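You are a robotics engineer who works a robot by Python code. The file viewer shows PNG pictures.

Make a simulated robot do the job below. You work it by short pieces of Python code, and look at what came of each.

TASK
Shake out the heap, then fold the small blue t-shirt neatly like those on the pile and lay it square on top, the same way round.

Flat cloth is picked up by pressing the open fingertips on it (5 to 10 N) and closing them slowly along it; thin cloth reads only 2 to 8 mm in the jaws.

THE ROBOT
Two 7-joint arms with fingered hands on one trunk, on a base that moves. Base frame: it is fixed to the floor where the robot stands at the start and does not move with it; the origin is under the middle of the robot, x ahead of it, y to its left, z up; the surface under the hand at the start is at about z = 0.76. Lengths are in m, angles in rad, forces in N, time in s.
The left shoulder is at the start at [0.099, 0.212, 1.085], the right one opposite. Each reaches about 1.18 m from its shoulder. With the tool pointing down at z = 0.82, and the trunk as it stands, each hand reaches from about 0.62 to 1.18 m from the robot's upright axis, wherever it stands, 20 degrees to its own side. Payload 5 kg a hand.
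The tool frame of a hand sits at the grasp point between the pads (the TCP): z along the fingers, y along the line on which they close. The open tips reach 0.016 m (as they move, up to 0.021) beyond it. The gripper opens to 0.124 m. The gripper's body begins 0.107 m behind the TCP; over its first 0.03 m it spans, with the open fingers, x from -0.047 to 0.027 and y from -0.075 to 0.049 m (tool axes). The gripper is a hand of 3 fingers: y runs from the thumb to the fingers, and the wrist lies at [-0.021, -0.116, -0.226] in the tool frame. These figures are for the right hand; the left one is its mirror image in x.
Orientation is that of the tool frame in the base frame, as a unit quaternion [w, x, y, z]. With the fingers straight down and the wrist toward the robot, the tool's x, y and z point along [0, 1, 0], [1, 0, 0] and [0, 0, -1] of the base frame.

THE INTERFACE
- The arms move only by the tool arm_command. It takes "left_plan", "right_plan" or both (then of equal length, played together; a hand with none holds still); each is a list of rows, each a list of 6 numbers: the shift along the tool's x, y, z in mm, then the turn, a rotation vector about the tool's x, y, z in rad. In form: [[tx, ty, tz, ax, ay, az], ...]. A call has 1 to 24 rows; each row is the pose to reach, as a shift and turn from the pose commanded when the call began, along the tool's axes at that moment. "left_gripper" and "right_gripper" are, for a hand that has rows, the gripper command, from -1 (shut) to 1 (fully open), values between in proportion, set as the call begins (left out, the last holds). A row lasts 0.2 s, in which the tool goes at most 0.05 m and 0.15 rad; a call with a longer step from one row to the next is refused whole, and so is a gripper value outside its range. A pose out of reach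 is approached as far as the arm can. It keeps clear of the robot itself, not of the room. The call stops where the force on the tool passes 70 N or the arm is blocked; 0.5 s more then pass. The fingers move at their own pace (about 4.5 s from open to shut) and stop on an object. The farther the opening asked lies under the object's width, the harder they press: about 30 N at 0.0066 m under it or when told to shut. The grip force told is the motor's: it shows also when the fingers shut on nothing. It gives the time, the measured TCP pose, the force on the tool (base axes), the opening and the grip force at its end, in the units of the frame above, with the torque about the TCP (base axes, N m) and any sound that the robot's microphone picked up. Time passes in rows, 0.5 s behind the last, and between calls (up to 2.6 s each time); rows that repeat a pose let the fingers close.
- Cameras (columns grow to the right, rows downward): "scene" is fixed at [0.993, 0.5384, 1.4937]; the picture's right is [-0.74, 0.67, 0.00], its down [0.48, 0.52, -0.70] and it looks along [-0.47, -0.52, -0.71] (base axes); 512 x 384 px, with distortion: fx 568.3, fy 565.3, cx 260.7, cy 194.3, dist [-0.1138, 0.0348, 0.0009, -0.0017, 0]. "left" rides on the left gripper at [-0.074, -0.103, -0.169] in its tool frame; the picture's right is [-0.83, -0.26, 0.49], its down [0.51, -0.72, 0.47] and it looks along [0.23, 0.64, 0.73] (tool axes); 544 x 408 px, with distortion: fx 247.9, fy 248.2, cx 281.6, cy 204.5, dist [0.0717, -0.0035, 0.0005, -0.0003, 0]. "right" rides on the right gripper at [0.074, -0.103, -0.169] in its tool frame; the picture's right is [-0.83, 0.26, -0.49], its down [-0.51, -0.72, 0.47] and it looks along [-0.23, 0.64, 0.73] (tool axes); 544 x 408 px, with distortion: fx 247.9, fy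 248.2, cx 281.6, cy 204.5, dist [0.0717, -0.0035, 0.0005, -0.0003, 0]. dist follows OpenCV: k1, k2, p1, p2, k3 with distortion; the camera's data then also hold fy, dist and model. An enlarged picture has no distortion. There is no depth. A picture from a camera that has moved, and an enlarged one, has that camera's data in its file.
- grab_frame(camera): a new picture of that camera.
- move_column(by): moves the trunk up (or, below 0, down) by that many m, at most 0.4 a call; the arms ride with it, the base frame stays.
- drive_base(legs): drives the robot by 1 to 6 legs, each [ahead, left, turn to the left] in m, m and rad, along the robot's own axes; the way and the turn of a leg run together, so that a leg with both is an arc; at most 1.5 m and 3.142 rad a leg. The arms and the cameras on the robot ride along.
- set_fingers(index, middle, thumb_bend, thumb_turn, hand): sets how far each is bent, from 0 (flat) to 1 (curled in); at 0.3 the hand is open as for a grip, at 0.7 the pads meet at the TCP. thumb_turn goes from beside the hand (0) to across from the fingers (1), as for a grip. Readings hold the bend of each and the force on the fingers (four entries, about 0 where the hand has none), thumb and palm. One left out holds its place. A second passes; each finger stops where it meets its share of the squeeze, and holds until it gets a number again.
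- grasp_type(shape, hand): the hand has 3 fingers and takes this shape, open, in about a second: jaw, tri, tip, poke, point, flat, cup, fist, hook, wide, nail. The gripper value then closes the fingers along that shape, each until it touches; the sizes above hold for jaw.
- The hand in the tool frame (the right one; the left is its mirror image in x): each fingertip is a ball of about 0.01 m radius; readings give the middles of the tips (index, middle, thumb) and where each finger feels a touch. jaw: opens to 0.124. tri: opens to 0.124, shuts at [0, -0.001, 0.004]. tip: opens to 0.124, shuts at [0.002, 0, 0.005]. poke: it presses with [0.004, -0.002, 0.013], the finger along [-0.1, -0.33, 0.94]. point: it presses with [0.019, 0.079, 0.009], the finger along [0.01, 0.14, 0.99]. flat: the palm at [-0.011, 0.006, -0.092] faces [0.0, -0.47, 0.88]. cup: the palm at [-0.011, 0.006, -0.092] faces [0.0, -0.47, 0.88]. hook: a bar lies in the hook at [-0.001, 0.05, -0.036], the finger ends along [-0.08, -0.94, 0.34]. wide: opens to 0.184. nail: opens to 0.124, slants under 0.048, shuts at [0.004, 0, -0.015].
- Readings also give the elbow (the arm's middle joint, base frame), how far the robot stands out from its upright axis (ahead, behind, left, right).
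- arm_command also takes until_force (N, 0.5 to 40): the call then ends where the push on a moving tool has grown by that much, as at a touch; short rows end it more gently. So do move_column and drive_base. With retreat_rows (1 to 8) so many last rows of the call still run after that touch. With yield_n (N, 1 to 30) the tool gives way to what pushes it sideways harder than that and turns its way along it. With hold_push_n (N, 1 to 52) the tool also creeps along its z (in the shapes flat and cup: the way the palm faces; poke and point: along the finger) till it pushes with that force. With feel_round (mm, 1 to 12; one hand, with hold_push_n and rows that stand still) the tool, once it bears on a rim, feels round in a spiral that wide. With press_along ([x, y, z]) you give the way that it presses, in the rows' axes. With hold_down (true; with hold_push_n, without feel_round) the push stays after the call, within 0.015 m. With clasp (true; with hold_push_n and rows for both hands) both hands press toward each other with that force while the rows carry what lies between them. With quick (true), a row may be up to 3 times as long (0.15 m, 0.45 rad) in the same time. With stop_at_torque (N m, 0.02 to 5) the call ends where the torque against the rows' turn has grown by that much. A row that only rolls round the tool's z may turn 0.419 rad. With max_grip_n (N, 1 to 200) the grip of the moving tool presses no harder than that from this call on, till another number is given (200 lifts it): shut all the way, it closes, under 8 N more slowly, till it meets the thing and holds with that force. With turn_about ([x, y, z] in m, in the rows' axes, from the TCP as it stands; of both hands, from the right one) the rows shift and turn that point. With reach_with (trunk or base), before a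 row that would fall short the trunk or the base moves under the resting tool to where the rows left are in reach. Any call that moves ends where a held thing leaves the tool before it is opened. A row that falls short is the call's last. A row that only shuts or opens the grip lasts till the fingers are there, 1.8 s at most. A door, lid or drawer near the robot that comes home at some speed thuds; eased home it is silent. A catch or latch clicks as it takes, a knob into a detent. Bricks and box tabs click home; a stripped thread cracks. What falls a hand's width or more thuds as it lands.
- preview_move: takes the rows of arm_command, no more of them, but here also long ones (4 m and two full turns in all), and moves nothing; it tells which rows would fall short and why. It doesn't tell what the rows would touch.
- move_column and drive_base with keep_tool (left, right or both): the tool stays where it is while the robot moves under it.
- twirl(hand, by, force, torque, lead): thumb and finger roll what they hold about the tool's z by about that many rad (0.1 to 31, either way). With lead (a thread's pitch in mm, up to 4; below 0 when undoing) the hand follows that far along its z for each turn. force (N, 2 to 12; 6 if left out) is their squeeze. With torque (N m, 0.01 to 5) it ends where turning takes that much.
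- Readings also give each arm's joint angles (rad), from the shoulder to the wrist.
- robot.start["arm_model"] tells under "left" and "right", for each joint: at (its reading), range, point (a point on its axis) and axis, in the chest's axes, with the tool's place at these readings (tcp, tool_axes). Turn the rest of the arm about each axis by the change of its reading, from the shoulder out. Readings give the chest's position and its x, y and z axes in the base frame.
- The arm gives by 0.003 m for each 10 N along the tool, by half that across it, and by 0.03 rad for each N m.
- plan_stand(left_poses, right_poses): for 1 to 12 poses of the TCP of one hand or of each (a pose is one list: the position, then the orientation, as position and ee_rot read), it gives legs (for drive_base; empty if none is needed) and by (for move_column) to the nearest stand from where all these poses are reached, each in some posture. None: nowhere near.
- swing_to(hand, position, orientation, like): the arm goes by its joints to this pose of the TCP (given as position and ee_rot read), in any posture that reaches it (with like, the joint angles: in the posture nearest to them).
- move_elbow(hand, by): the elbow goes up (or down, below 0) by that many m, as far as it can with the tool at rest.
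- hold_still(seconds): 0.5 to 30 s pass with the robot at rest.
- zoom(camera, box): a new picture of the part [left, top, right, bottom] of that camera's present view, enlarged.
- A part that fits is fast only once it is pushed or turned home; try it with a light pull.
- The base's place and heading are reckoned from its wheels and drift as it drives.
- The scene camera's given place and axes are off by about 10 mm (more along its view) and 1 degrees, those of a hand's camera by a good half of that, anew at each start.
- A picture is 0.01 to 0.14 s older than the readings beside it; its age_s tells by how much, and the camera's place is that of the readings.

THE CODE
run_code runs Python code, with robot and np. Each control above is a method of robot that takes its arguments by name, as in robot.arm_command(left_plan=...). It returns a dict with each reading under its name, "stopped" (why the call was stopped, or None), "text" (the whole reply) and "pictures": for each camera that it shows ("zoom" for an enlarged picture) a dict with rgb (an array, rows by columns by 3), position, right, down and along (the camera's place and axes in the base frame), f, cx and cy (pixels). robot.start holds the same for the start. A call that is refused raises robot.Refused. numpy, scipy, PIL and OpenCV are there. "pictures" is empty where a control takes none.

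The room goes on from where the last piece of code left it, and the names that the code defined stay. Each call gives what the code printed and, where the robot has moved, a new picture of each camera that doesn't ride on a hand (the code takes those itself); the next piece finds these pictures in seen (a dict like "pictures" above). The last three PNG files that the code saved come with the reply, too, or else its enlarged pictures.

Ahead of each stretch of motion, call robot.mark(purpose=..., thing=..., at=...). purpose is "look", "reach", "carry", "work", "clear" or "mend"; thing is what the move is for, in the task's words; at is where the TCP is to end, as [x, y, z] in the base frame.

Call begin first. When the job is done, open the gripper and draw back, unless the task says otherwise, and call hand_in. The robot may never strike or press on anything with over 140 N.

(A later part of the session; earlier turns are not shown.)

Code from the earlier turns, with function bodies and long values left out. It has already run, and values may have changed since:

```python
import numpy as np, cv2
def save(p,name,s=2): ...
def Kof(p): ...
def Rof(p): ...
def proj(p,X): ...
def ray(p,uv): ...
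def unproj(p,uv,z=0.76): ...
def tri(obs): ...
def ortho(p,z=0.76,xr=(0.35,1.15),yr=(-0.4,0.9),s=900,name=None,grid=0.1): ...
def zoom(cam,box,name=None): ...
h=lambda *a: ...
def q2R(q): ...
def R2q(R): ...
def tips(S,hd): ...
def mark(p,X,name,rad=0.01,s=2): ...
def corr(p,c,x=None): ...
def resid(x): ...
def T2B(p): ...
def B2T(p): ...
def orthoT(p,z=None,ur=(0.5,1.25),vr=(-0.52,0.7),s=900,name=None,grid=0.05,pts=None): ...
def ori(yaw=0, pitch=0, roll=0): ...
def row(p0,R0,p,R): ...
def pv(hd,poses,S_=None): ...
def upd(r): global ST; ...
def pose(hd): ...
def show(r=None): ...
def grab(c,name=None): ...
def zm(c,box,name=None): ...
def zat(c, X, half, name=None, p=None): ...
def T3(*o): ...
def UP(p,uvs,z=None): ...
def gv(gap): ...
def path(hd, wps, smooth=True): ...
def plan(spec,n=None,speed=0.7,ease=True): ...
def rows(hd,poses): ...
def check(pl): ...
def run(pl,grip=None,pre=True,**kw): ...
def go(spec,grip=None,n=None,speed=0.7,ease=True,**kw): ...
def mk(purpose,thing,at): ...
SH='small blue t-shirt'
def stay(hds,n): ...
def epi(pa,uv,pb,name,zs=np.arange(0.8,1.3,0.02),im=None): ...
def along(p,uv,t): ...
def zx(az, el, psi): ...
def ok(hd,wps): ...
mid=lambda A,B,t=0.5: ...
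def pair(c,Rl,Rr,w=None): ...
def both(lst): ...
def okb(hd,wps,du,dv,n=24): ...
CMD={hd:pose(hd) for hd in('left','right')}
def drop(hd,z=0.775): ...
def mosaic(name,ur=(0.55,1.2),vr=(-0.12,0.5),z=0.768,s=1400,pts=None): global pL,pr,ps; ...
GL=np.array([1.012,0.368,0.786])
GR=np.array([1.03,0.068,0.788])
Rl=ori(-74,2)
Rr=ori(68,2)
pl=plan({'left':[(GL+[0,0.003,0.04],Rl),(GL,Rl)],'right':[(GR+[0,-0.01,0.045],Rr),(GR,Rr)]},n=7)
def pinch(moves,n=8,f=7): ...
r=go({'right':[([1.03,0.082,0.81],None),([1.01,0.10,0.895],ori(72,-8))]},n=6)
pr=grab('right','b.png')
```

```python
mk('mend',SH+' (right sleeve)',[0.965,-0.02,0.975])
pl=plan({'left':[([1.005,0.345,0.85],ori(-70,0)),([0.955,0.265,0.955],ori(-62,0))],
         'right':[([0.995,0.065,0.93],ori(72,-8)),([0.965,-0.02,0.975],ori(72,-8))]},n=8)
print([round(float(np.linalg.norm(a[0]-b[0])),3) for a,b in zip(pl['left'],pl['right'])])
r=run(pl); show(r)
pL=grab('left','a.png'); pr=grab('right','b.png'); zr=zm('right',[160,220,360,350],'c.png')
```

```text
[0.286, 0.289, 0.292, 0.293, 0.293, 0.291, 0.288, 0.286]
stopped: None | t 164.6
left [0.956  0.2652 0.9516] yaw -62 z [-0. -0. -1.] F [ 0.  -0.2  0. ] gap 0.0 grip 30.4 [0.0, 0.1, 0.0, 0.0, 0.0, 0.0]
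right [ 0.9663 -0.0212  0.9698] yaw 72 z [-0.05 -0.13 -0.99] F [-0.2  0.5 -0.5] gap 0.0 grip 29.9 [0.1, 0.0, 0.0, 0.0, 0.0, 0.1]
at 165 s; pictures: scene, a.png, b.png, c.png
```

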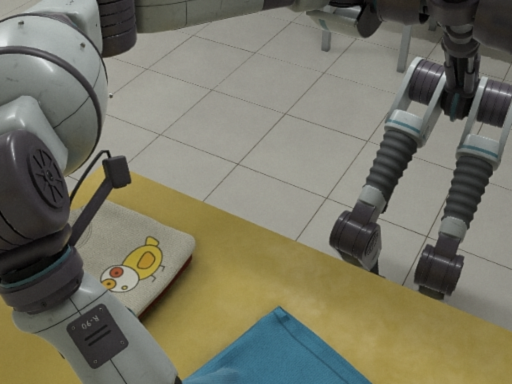

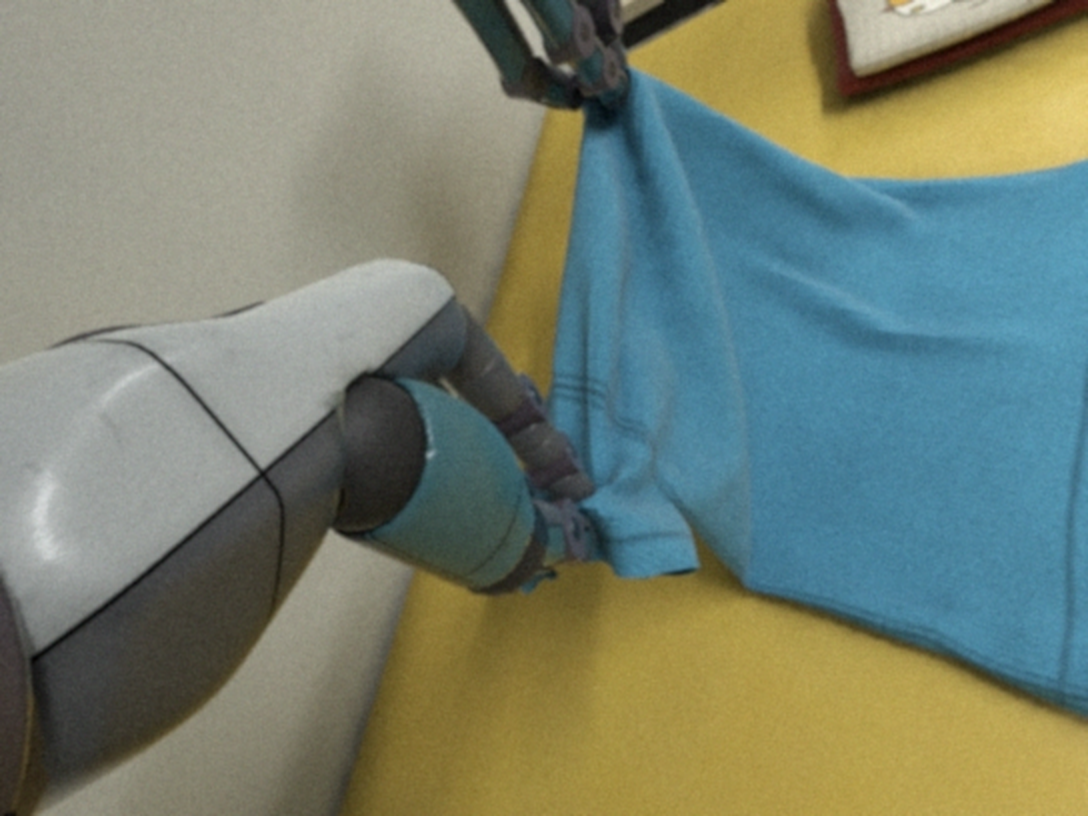

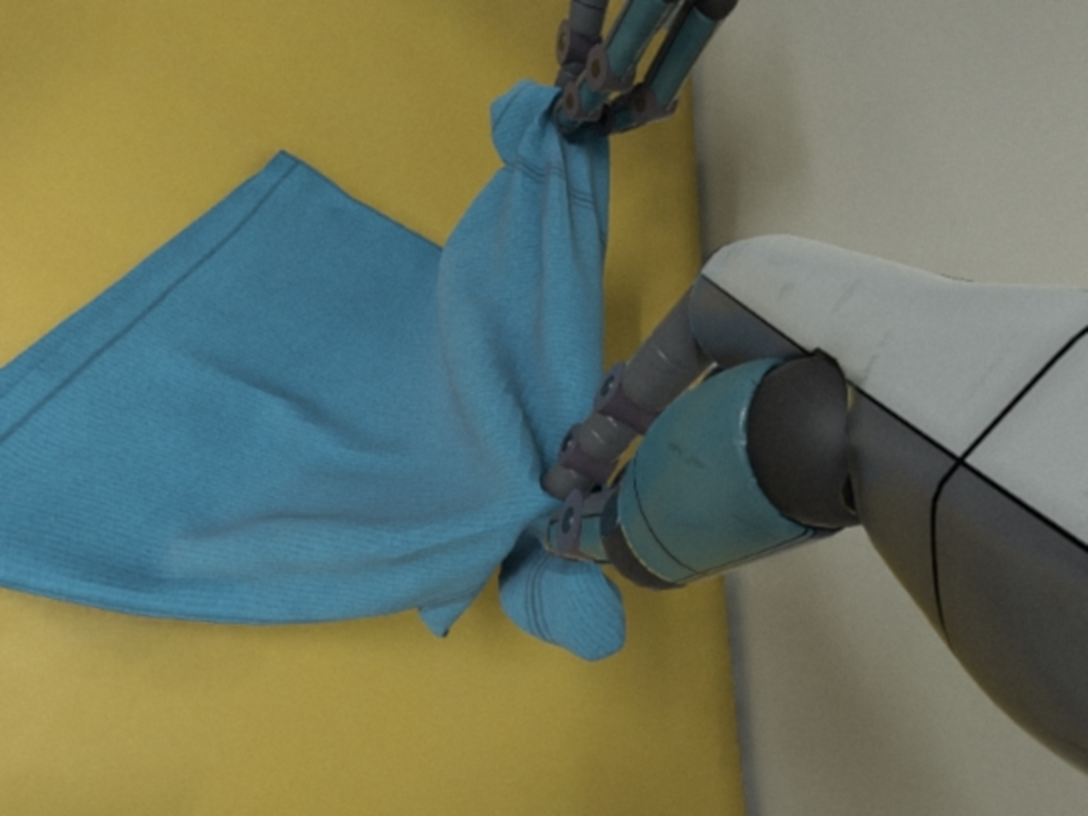

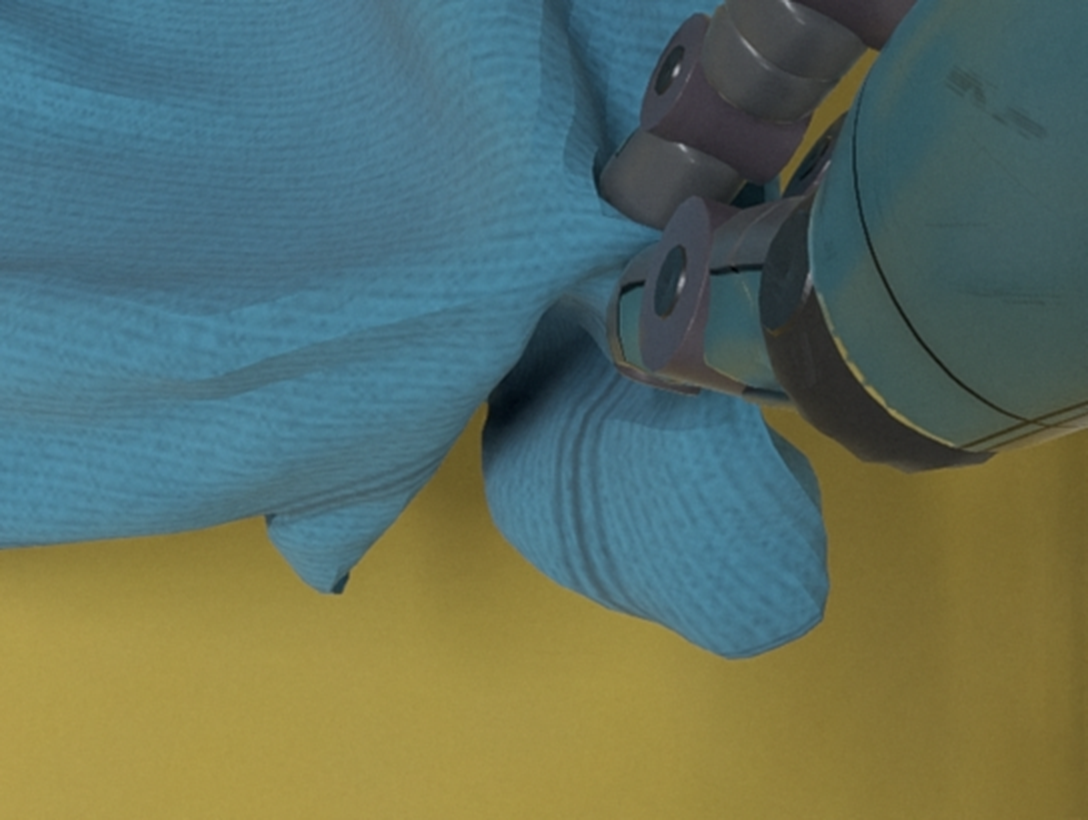

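```python
mk('mend',SH+' (right sleeve)',[1.048,0.088,0.795])
pl=plan({'left':[([0.995,0.27,0.915],ori(-62,0)),([1.02,0.32,0.85],ori(-66,0)),([1.015,0.364,0.807],ori(-72,0)),([1.026,0.372,0.795],ori(-74,0))],
         'right':[([1.01,-0.015,0.93],ori(70,-8)),([1.04,0.035,0.86],ori(68,-6)),([1.035,0.08,0.81],ori(66,-2)),([1.048,0.088,0.795],ori(66,0))]},n=11)
r=run(pl); show(r)
pL=grab('left','a.png'); pr=grab('right','b.png')
```

```text
stopped: None | t 167.5
left [1.0268 0.371  0.7907] yaw -74 z [-0.   -0.01 -1.  ] F [ 0.4 -0.7 -0.2] gap 0.0 grip 30.5 [0.0, 0.0, 0.0, 0.0, 0.0, 0.0]
right [1.0484 0.0873 0.7889] yaw 66 z [-0. -0. -1.] F [0.1 0.3 0.2] gap 0.0 grip 30.0 [0.0, 0.0, 0.0, 0.0, 0.0, 0.0]
at 168 s; pictures: scene, a.png, b.png
```

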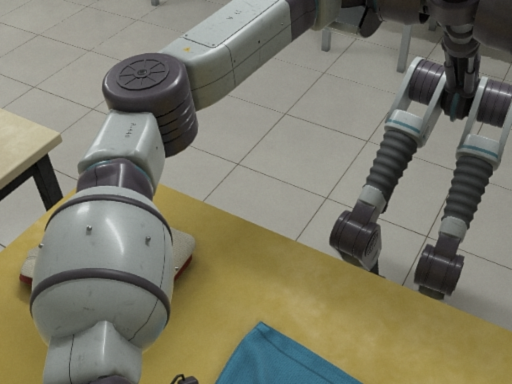

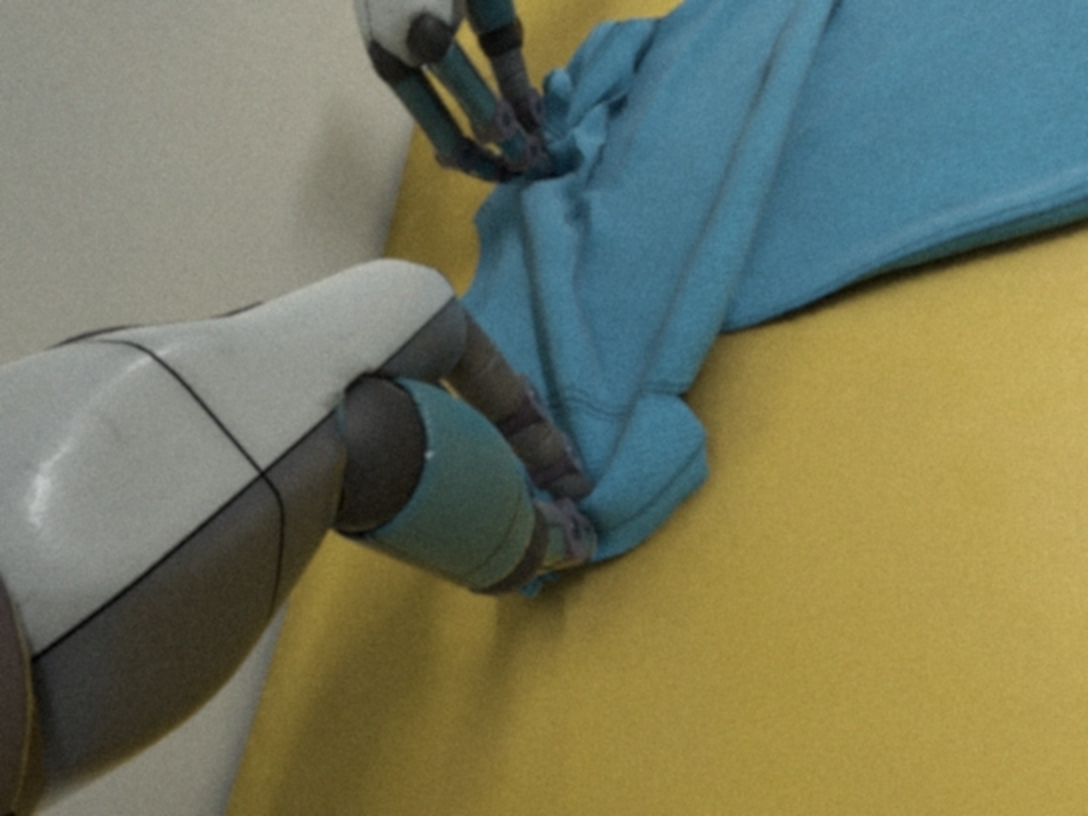

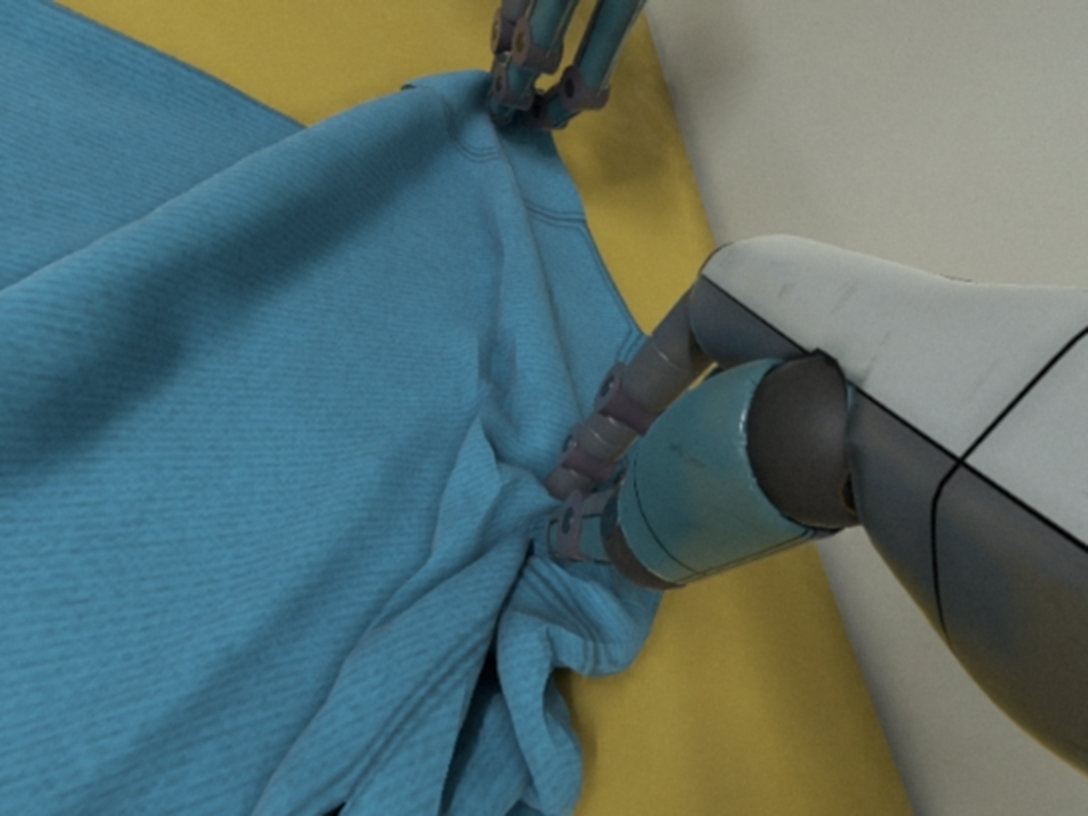

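```python
mk('reach',SH+' (right sleeve end)',[0.99,-0.04,0.78])
pl=plan({'right':[([1.046,0.08,0.83],None),([0.99,-0.05,0.91],ori(66,0))]},n=8)
for hd in pl: pl[hd]=[CMD[hd]]*5+pl[hd]
r=run(pl,grip={'right':0.034}); show(r)
pr=grab('right'); zr=zat('right',[0.99,0.0,0.77],0.12,'a.png'); orthoT(pr,0.768,(0.6,1.17),(-0.16,0.45),1400,'b.png'); zl=zat('left',[0.99,0.0,0.77],0.12,'c.png')
```

```text
stopped: None | t 171.4
left [1.0271 0.3717 0.791 ] yaw -74 z [ 0.   -0.01 -1.  ] F [0.  0.1 0. ] gap 0.0 grip 30.1 [0.0, 0.0, 0.0, 0.0, 0.0, 0.1]
right [ 0.9914 -0.0513  0.9046] yaw 66 z [-0.  0. -1.] F [-0.   0.3  0.2] gap 0.0337 grip 0.0 [0.0, 0.0, 0.1, 0.1, 0.0, 0.0]
at 171 s; pictures: scene, a.png, b.png, c.png
```

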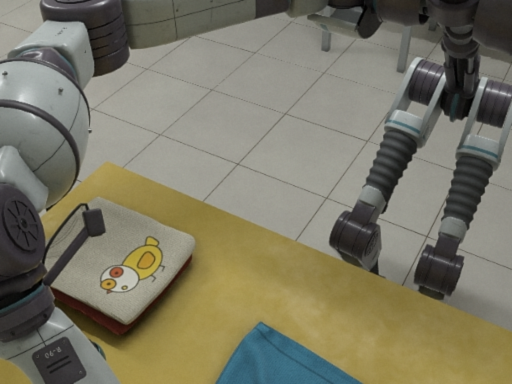

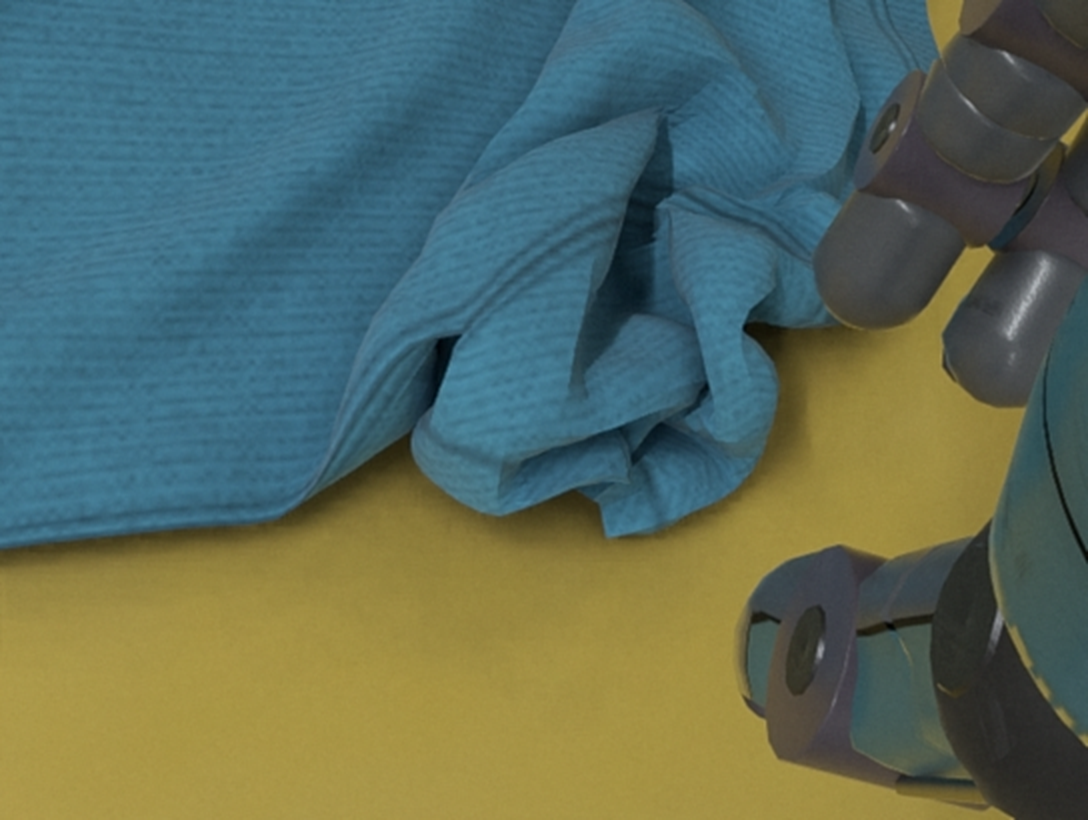

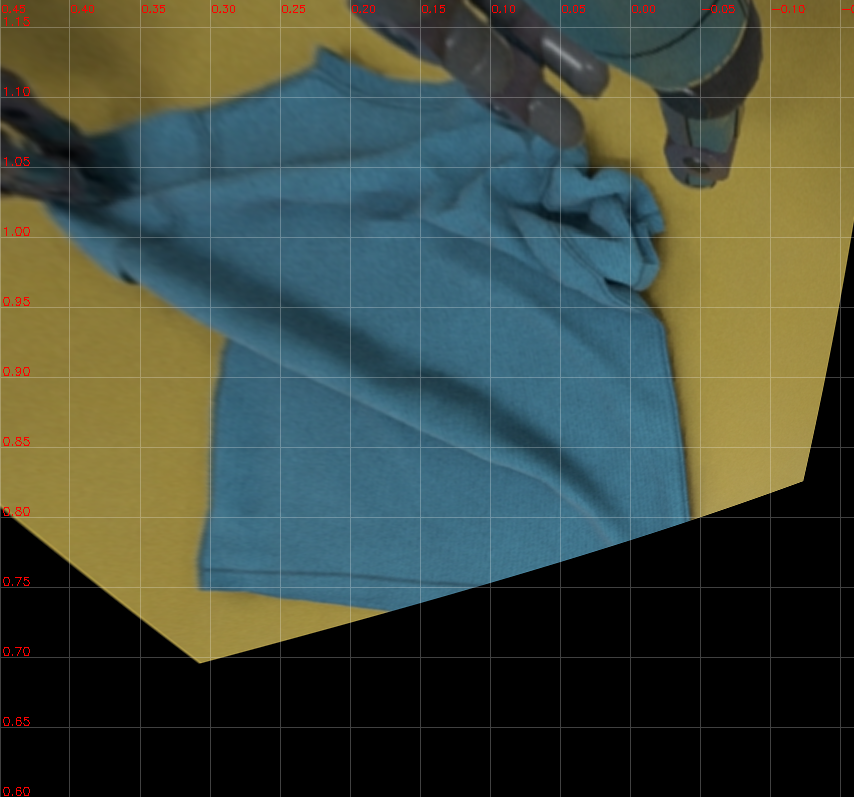

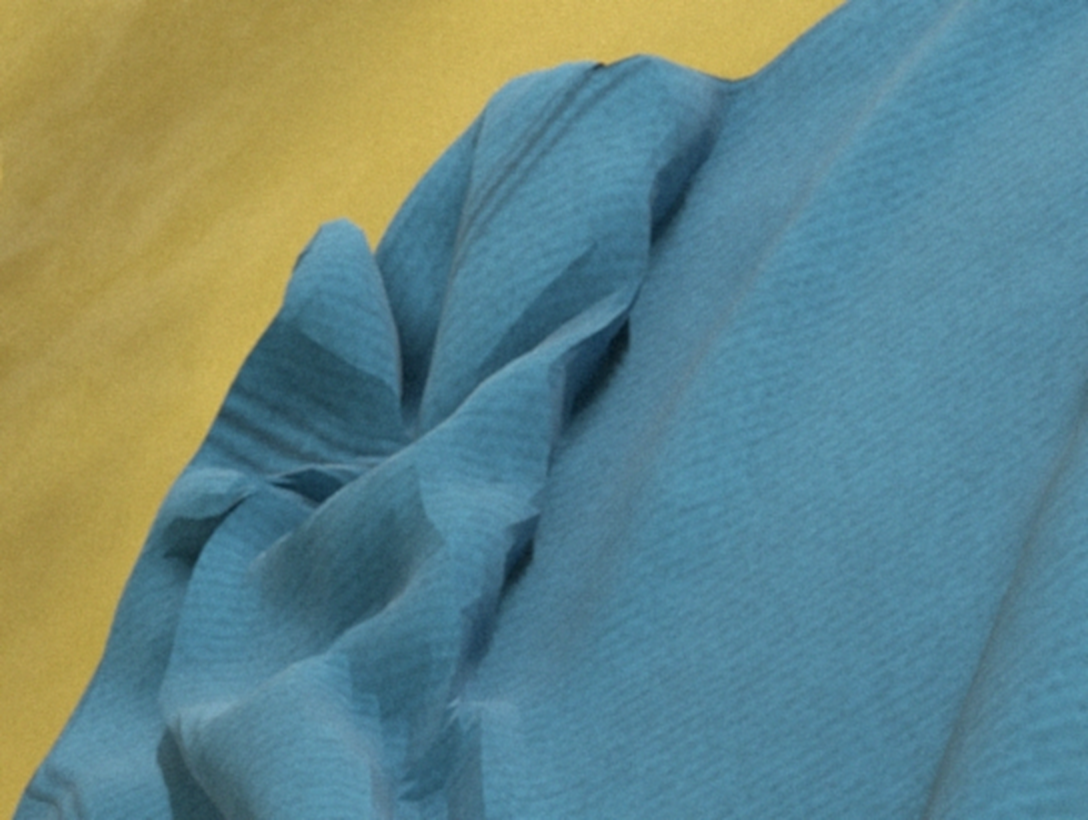

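```python
print(UP(pr if False else zr,[(607,537),(660,530),(755,465),(775,390),(500,515),(412,440)],0.768))
GR=np.array([1.010,-0.010,0.786]); Rr=ori(72,4)
r=go({'right':[(GR+[0,-0.006,0.05],Rr),(GR,Rr)]},n=7); show(r)
r=run(stay(['right'],5),pre=False,hold_push_n=6); show(r)
zr=zat('right',pose('right')[0],0.08,'b.png')
```

```text
[[ 1.0057 -0.0251  0.768 ]
 [ 1.0181 -0.023   0.768 ]
 [ 1.0427 -0.0067  0.768 ]
 [ 1.0496  0.0124  0.768 ]
 [ 0.982  -0.0215  0.768 ]
 [ 0.963  -0.0068  0.768 ]]
stopped: None | t 173.5
left [1.0268 0.3716 0.7911] yaw -74 z [ 0.   -0.01 -1.  ] F [-0.1 -0.1  0.1] gap 0.0 grip 29.7 [0.0, 0.1, 0.0, 0.0, 0.1, 0.0]
right [ 1.0107 -0.0105  0.7804] yaw 72 z [ 0.02  0.07 -1.  ] F [-0.2  0.1  0.7] gap 0.0337 grip 0.0 [0.0, 0.0, 0.0, 0.0, 0.0, 0.1]
stopped: None | t 175.0
left [1.0265 0.3715 0.7912] yaw -74 z [ 0.   -0.01 -1.  ] F [0.2 0.2 0.1] gap 0.0 grip 29.5 [0.0, 0.0, 0.1, 0.1, 0.0, 0.0]
right [ 1.0106 -0.0106  0.7778] yaw 72 z [ 0.02  0.07 -1.  ] F [-0.8 -0.2  4.7] gap 0.0355 grip 0.1 [0.1, 0.0, 0.0, 0.0, 1.7, 0.0]
at 175 s; pictures: scene, b.png
```

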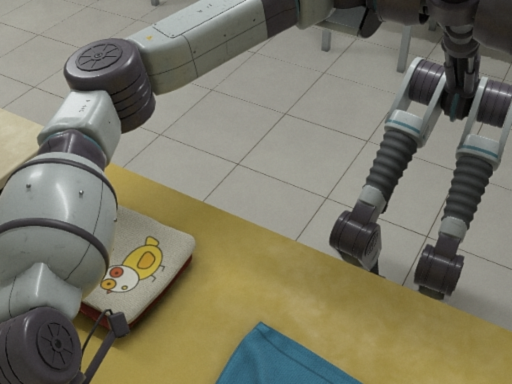

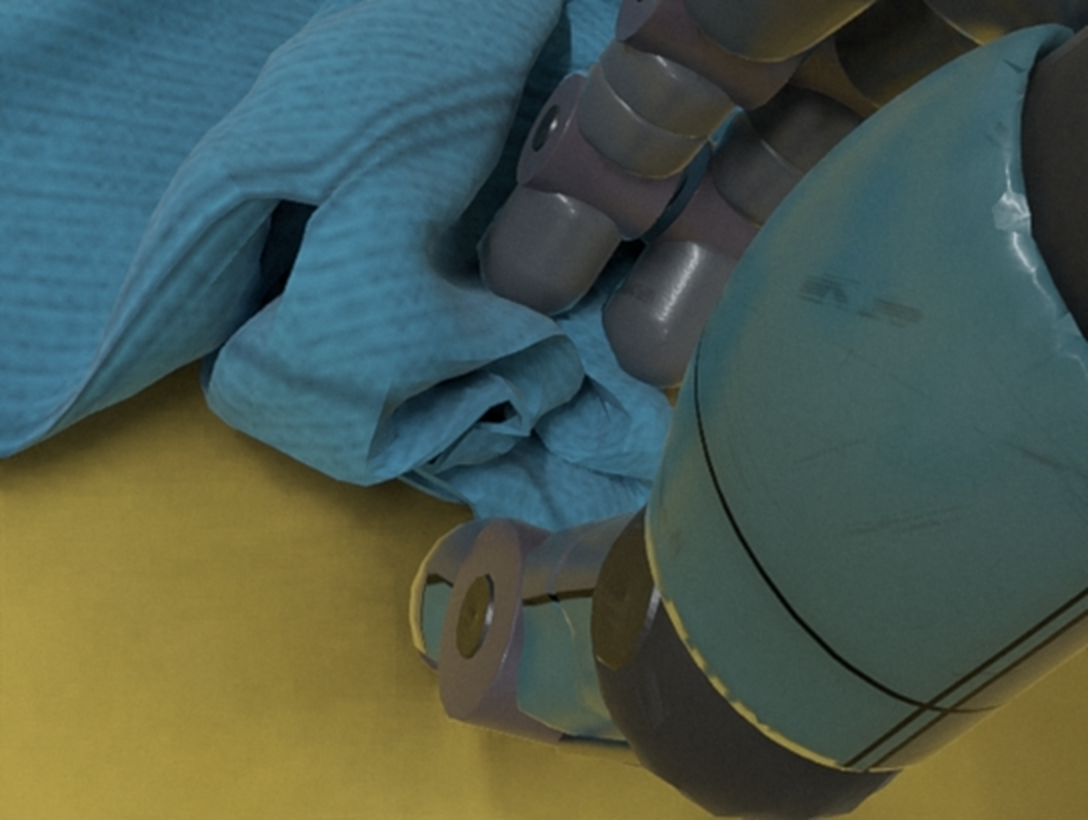

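```python
r=pinch({'right':[0,0,0]},n=8,f=6); show(r)
mk('work','spread the t-shirt face down',[1.0,-0.035,0.86])
r=go({'left':[([1.02,0.368,0.815],None),([1.0,0.365,0.86],ori(-72,0))],'right':[([1.008,-0.018,0.81],None),([1.0,-0.033,0.86],ori(72,0))]},n=6); show(r)
pL=grab('left','a.png'); pr=grab('right','b.png')
```

```text
stopped: None | t 178.4
left [1.0266 0.3714 0.7915] yaw -74 z [ 0.   -0.01 -1.  ] F [ 0.3  0.1 -0.1] gap 0.0 grip 30.0 [0.0, 0.0, 0.1, 0.1, 0.0, 0.0]
right [ 1.0111 -0.0105  0.7781] yaw 72 z [ 0.02  0.07 -1.  ] F [ 0.2 -0.9  6.4] gap 0.0 grip 29.8 [0.1, 0.0, 0.1, 0.1, 0.0, 0.0]
stopped: None | t 180.1
left [1.0007 0.3649 0.856 ] yaw -72 z [-0. -0. -1.] F [0.1 0.1 0. ] gap 0.0 grip 29.6 [0.0, 0.1, 0.1, 0.0, 0.0, 0.0]
right [ 1.0002 -0.0326  0.856 ] yaw 72 z [-0.01 -0.   -1.  ] F [ 0.3  0.1 -0.7] gap 0.0 grip 29.6 [0.1, 0.0, 0.1, 0.0, 0.0, 0.0]
at 180 s; pictures: scene, a.png, b.png
```

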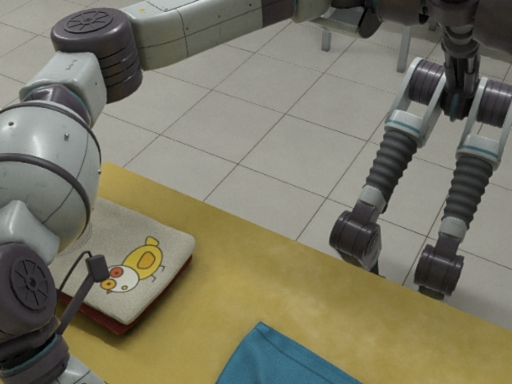

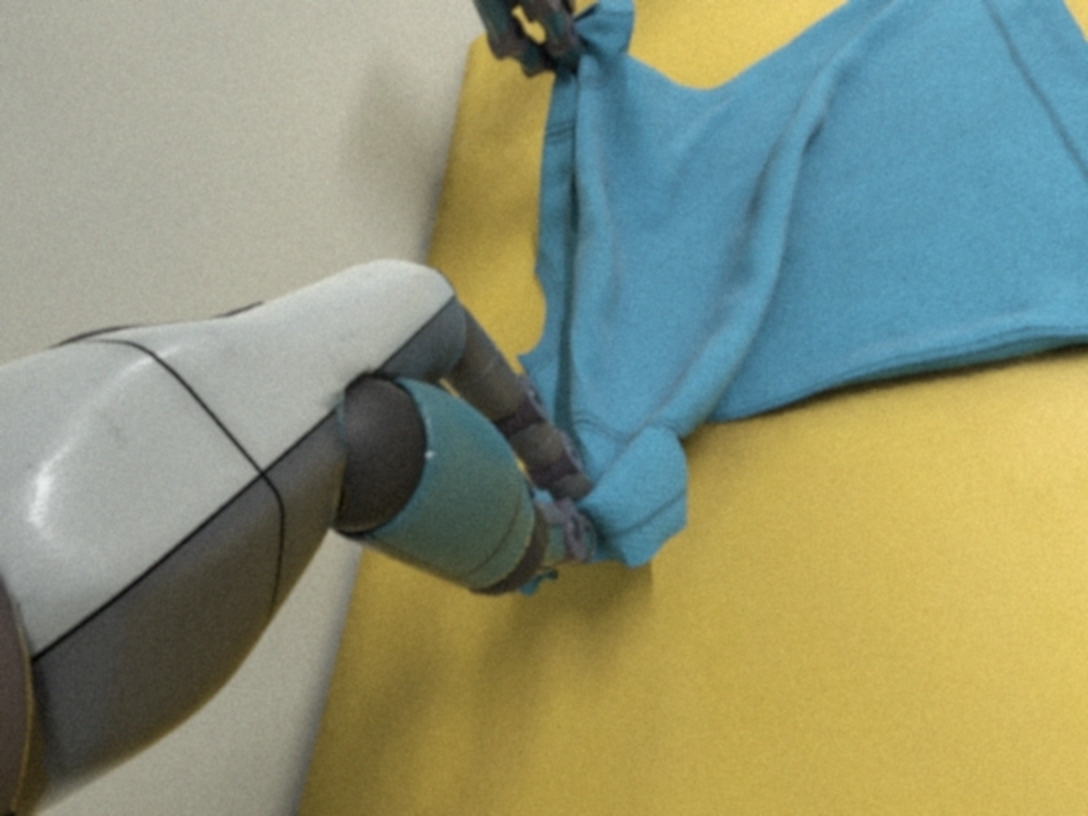

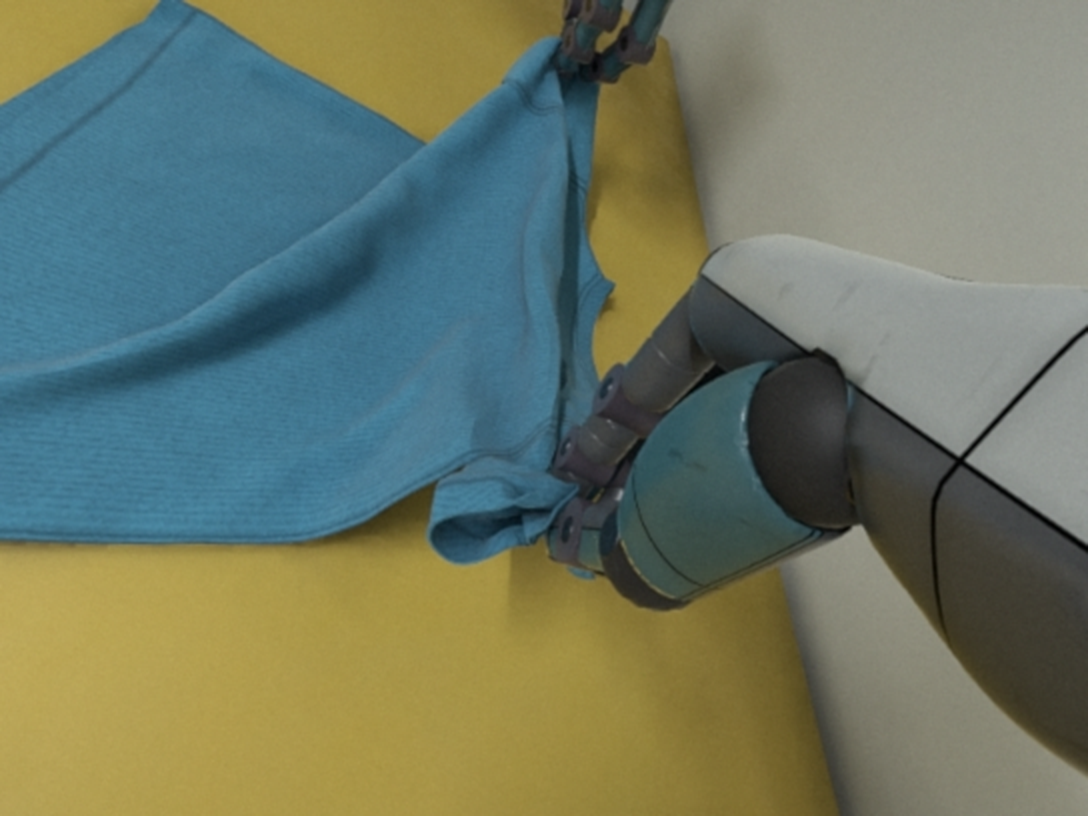

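```python
mk('mend',SH,[0.68,0.372,1.20])
C=0.167; W=0.408
pl=plan(both([([0.90,C,1.04],ori(-66,8),ori(66,8)),([0.68,C,1.20],ori(-58,15),ori(58,15))]),n=15)
r=run(pl); show(r)
pL=grab('left','a.png'); pr=grab('right','b.png'); ps=grab('scene','c.png')
```

```text
stopped: None | t 183.9
left [0.6812 0.3735 1.1965] yaw -58 z [ 0.14 -0.23 -0.96] F [ 0.4 -0.3 -0.4] gap 0.0 grip 29.6 [0.0, 0.0, 0.0, 0.2, 0.0, 0.0]
right [ 0.6809 -0.0382  1.196 ] yaw 58 z [ 0.13  0.22 -0.97] F [-0.4 -0.2 -0.6] gap 0.0 grip 30.2 [0.0, 0.0, 0.0, 0.1, 0.1, 0.0]
at 185 s; pictures: scene, a.png, b.png, c.png
```

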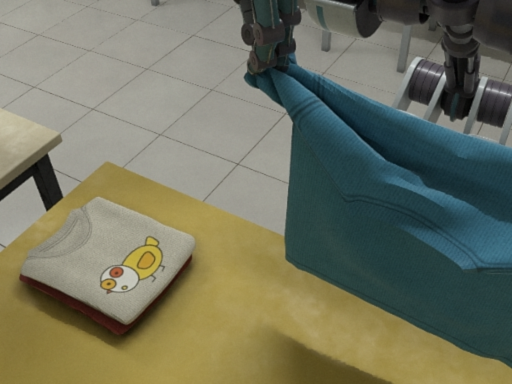

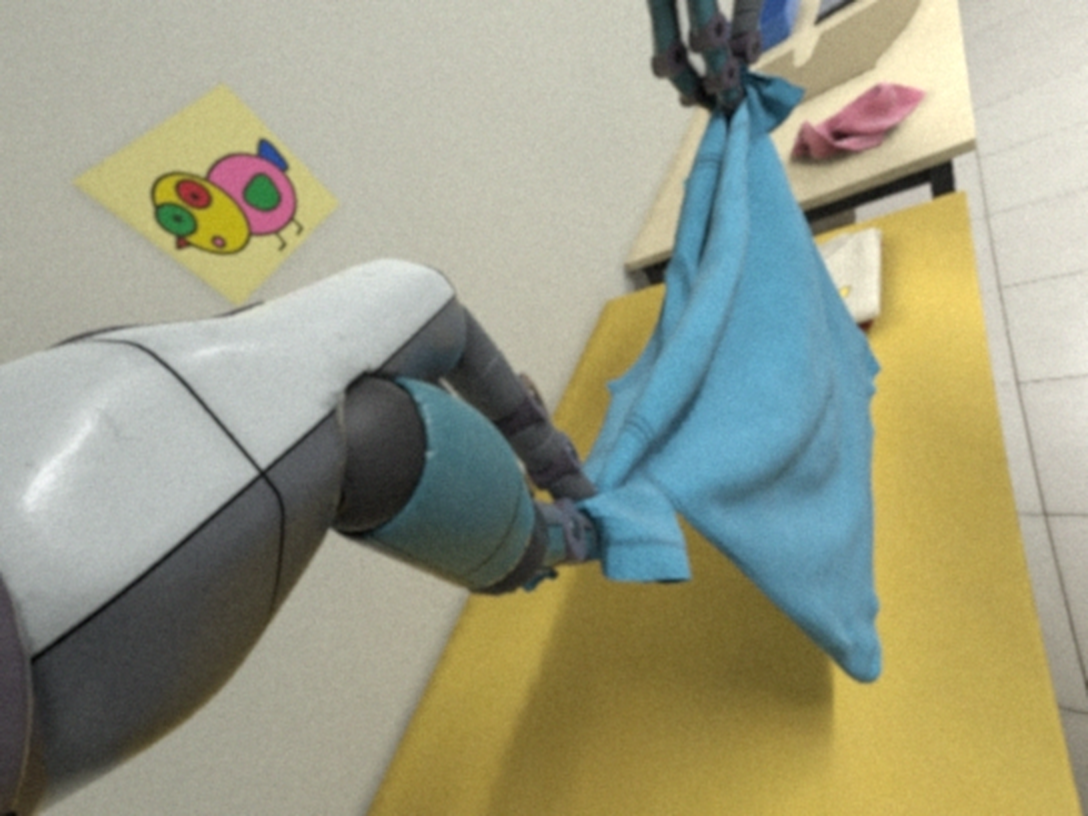

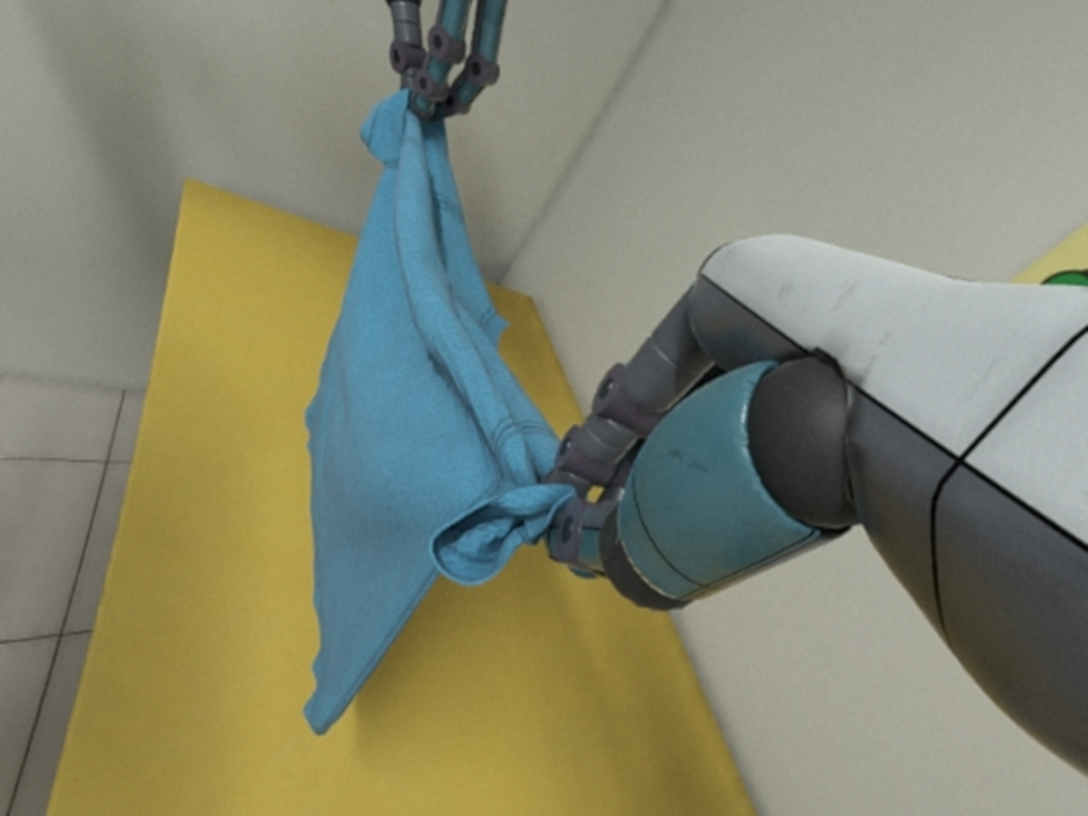

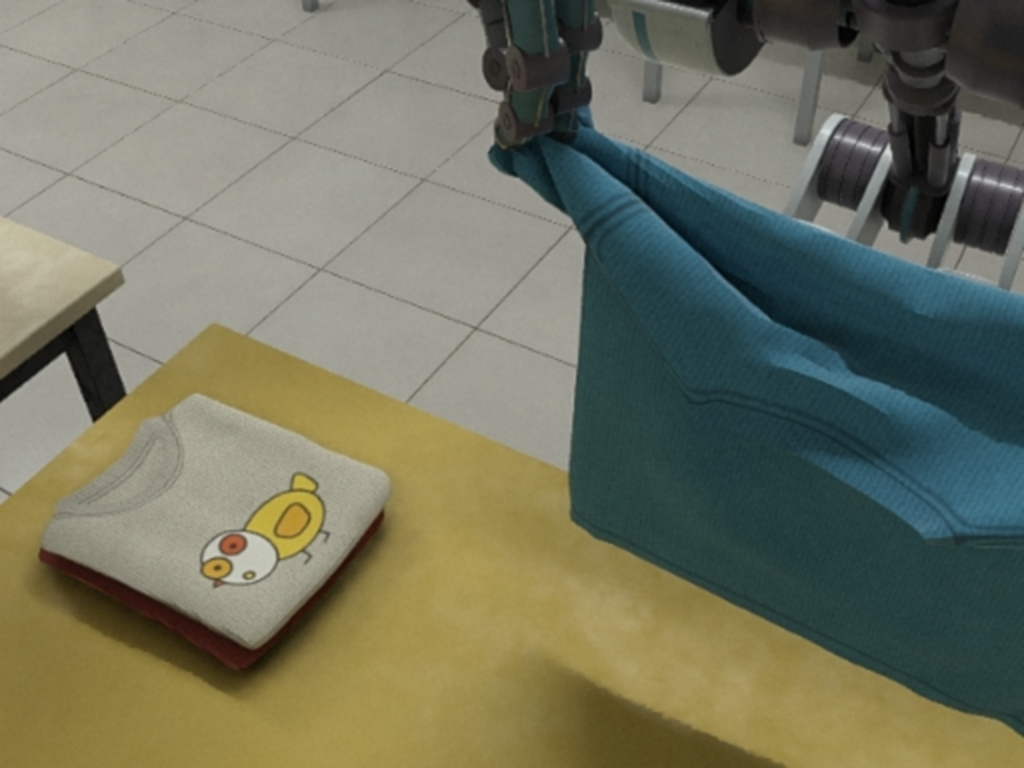

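```python
print('hemR',T3((ps,(573,520)),(pr,(320,733))),T3((ps,(573,520)),(pL,(878,368))))
print('hemL',T3((pL,(868,682)),(pr,(306,418))))
print('neck R',T3((ps,(692,402)),(pL,(610,386))))
print('neck L',T3((ps,(930,540)),(pr,(507,325))))
```

```text
hemR (array([ 0.6684, -0.0224,  0.8732]), array([0.0039, 0.0039])) (array([ 0.6357, -0.0386,  0.8405]), array([0.0081, 0.0081]))
hemL (array([0.6596, 0.3018, 0.8401]), array([0.0137, 0.0137]))
neck R (array([0.783 , 0.1305, 1.107 ]), array([0.0486, 0.0486]))
neck L (array([0.7693, 0.2079, 1.1075]), array([0.0009, 0.0009]))
at 185 s; pictures: none, as the robot has not moved
```

```python
mk('work','spread the t-shirt face down',[1.015,0.385,0.797])
C=0.178; W=0.412
pl=plan(both([([0.665,C,1.115],ori(-60,12),ori(60,12)),([0.80,C,1.01],ori(-64,8),ori(64,8)),([0.93,C,0.915],ori(-68,3),ori(68,3)),([1.005,C,0.865],ori(-72,0),ori(72,0)),([0.998,C,0.815],ori(-74,0),ori(74,0)),([1.015,C,0.797],ori(-74,0),ori(74,0))]),n=22)
r=run(pl); show(r)
pL=grab('left','a.png'); pr=grab('right','b.png')
```

```text
stopped: None | t 190.0
left [1.0158 0.383  0.793 ] yaw -74 z [-0.   -0.01 -1.  ] F [-0.3 -0.1 -0.2] gap 0.0 grip 30.4 [0.1, 0.0, 0.0, 0.0, 0.0, 0.0]
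right [ 1.0148 -0.0286  0.7931] yaw 74 z [ 0. -0. -1.] F [0.2 0.4 0.2] gap 0.0 grip 30.0 [0.1, 0.1, 0.0, 0.1, 0.0, 0.0]
at 190 s; pictures: scene, a.png, b.png
```

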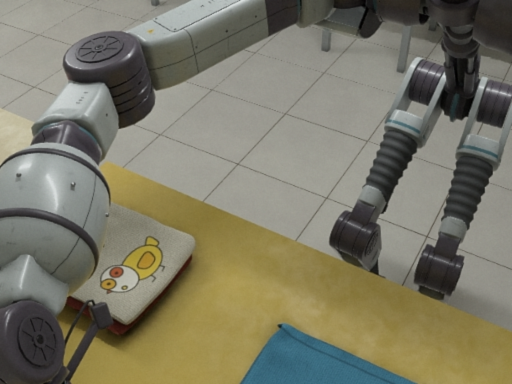

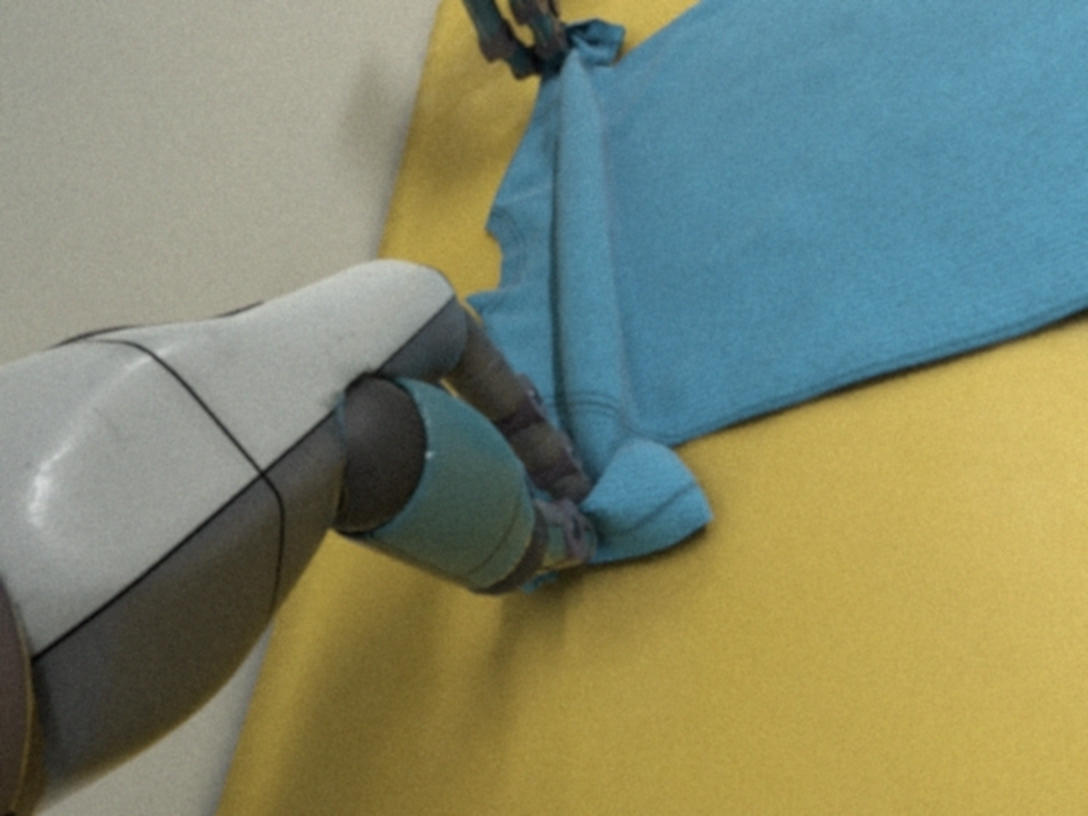

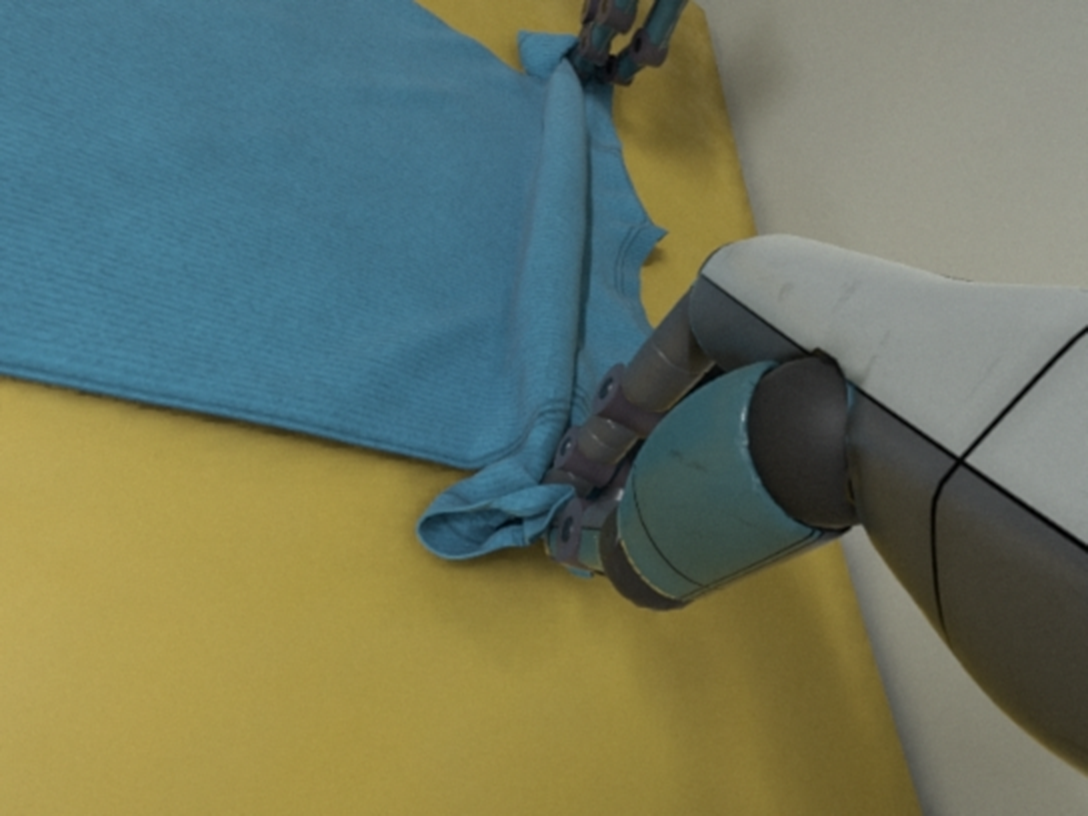

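```python
mosaic('',ur=(0.6,1.2),vr=(-0.12,0.48),s=1500)
```

```text
at 190 s; pictures: a.png, b.png, c.png
```

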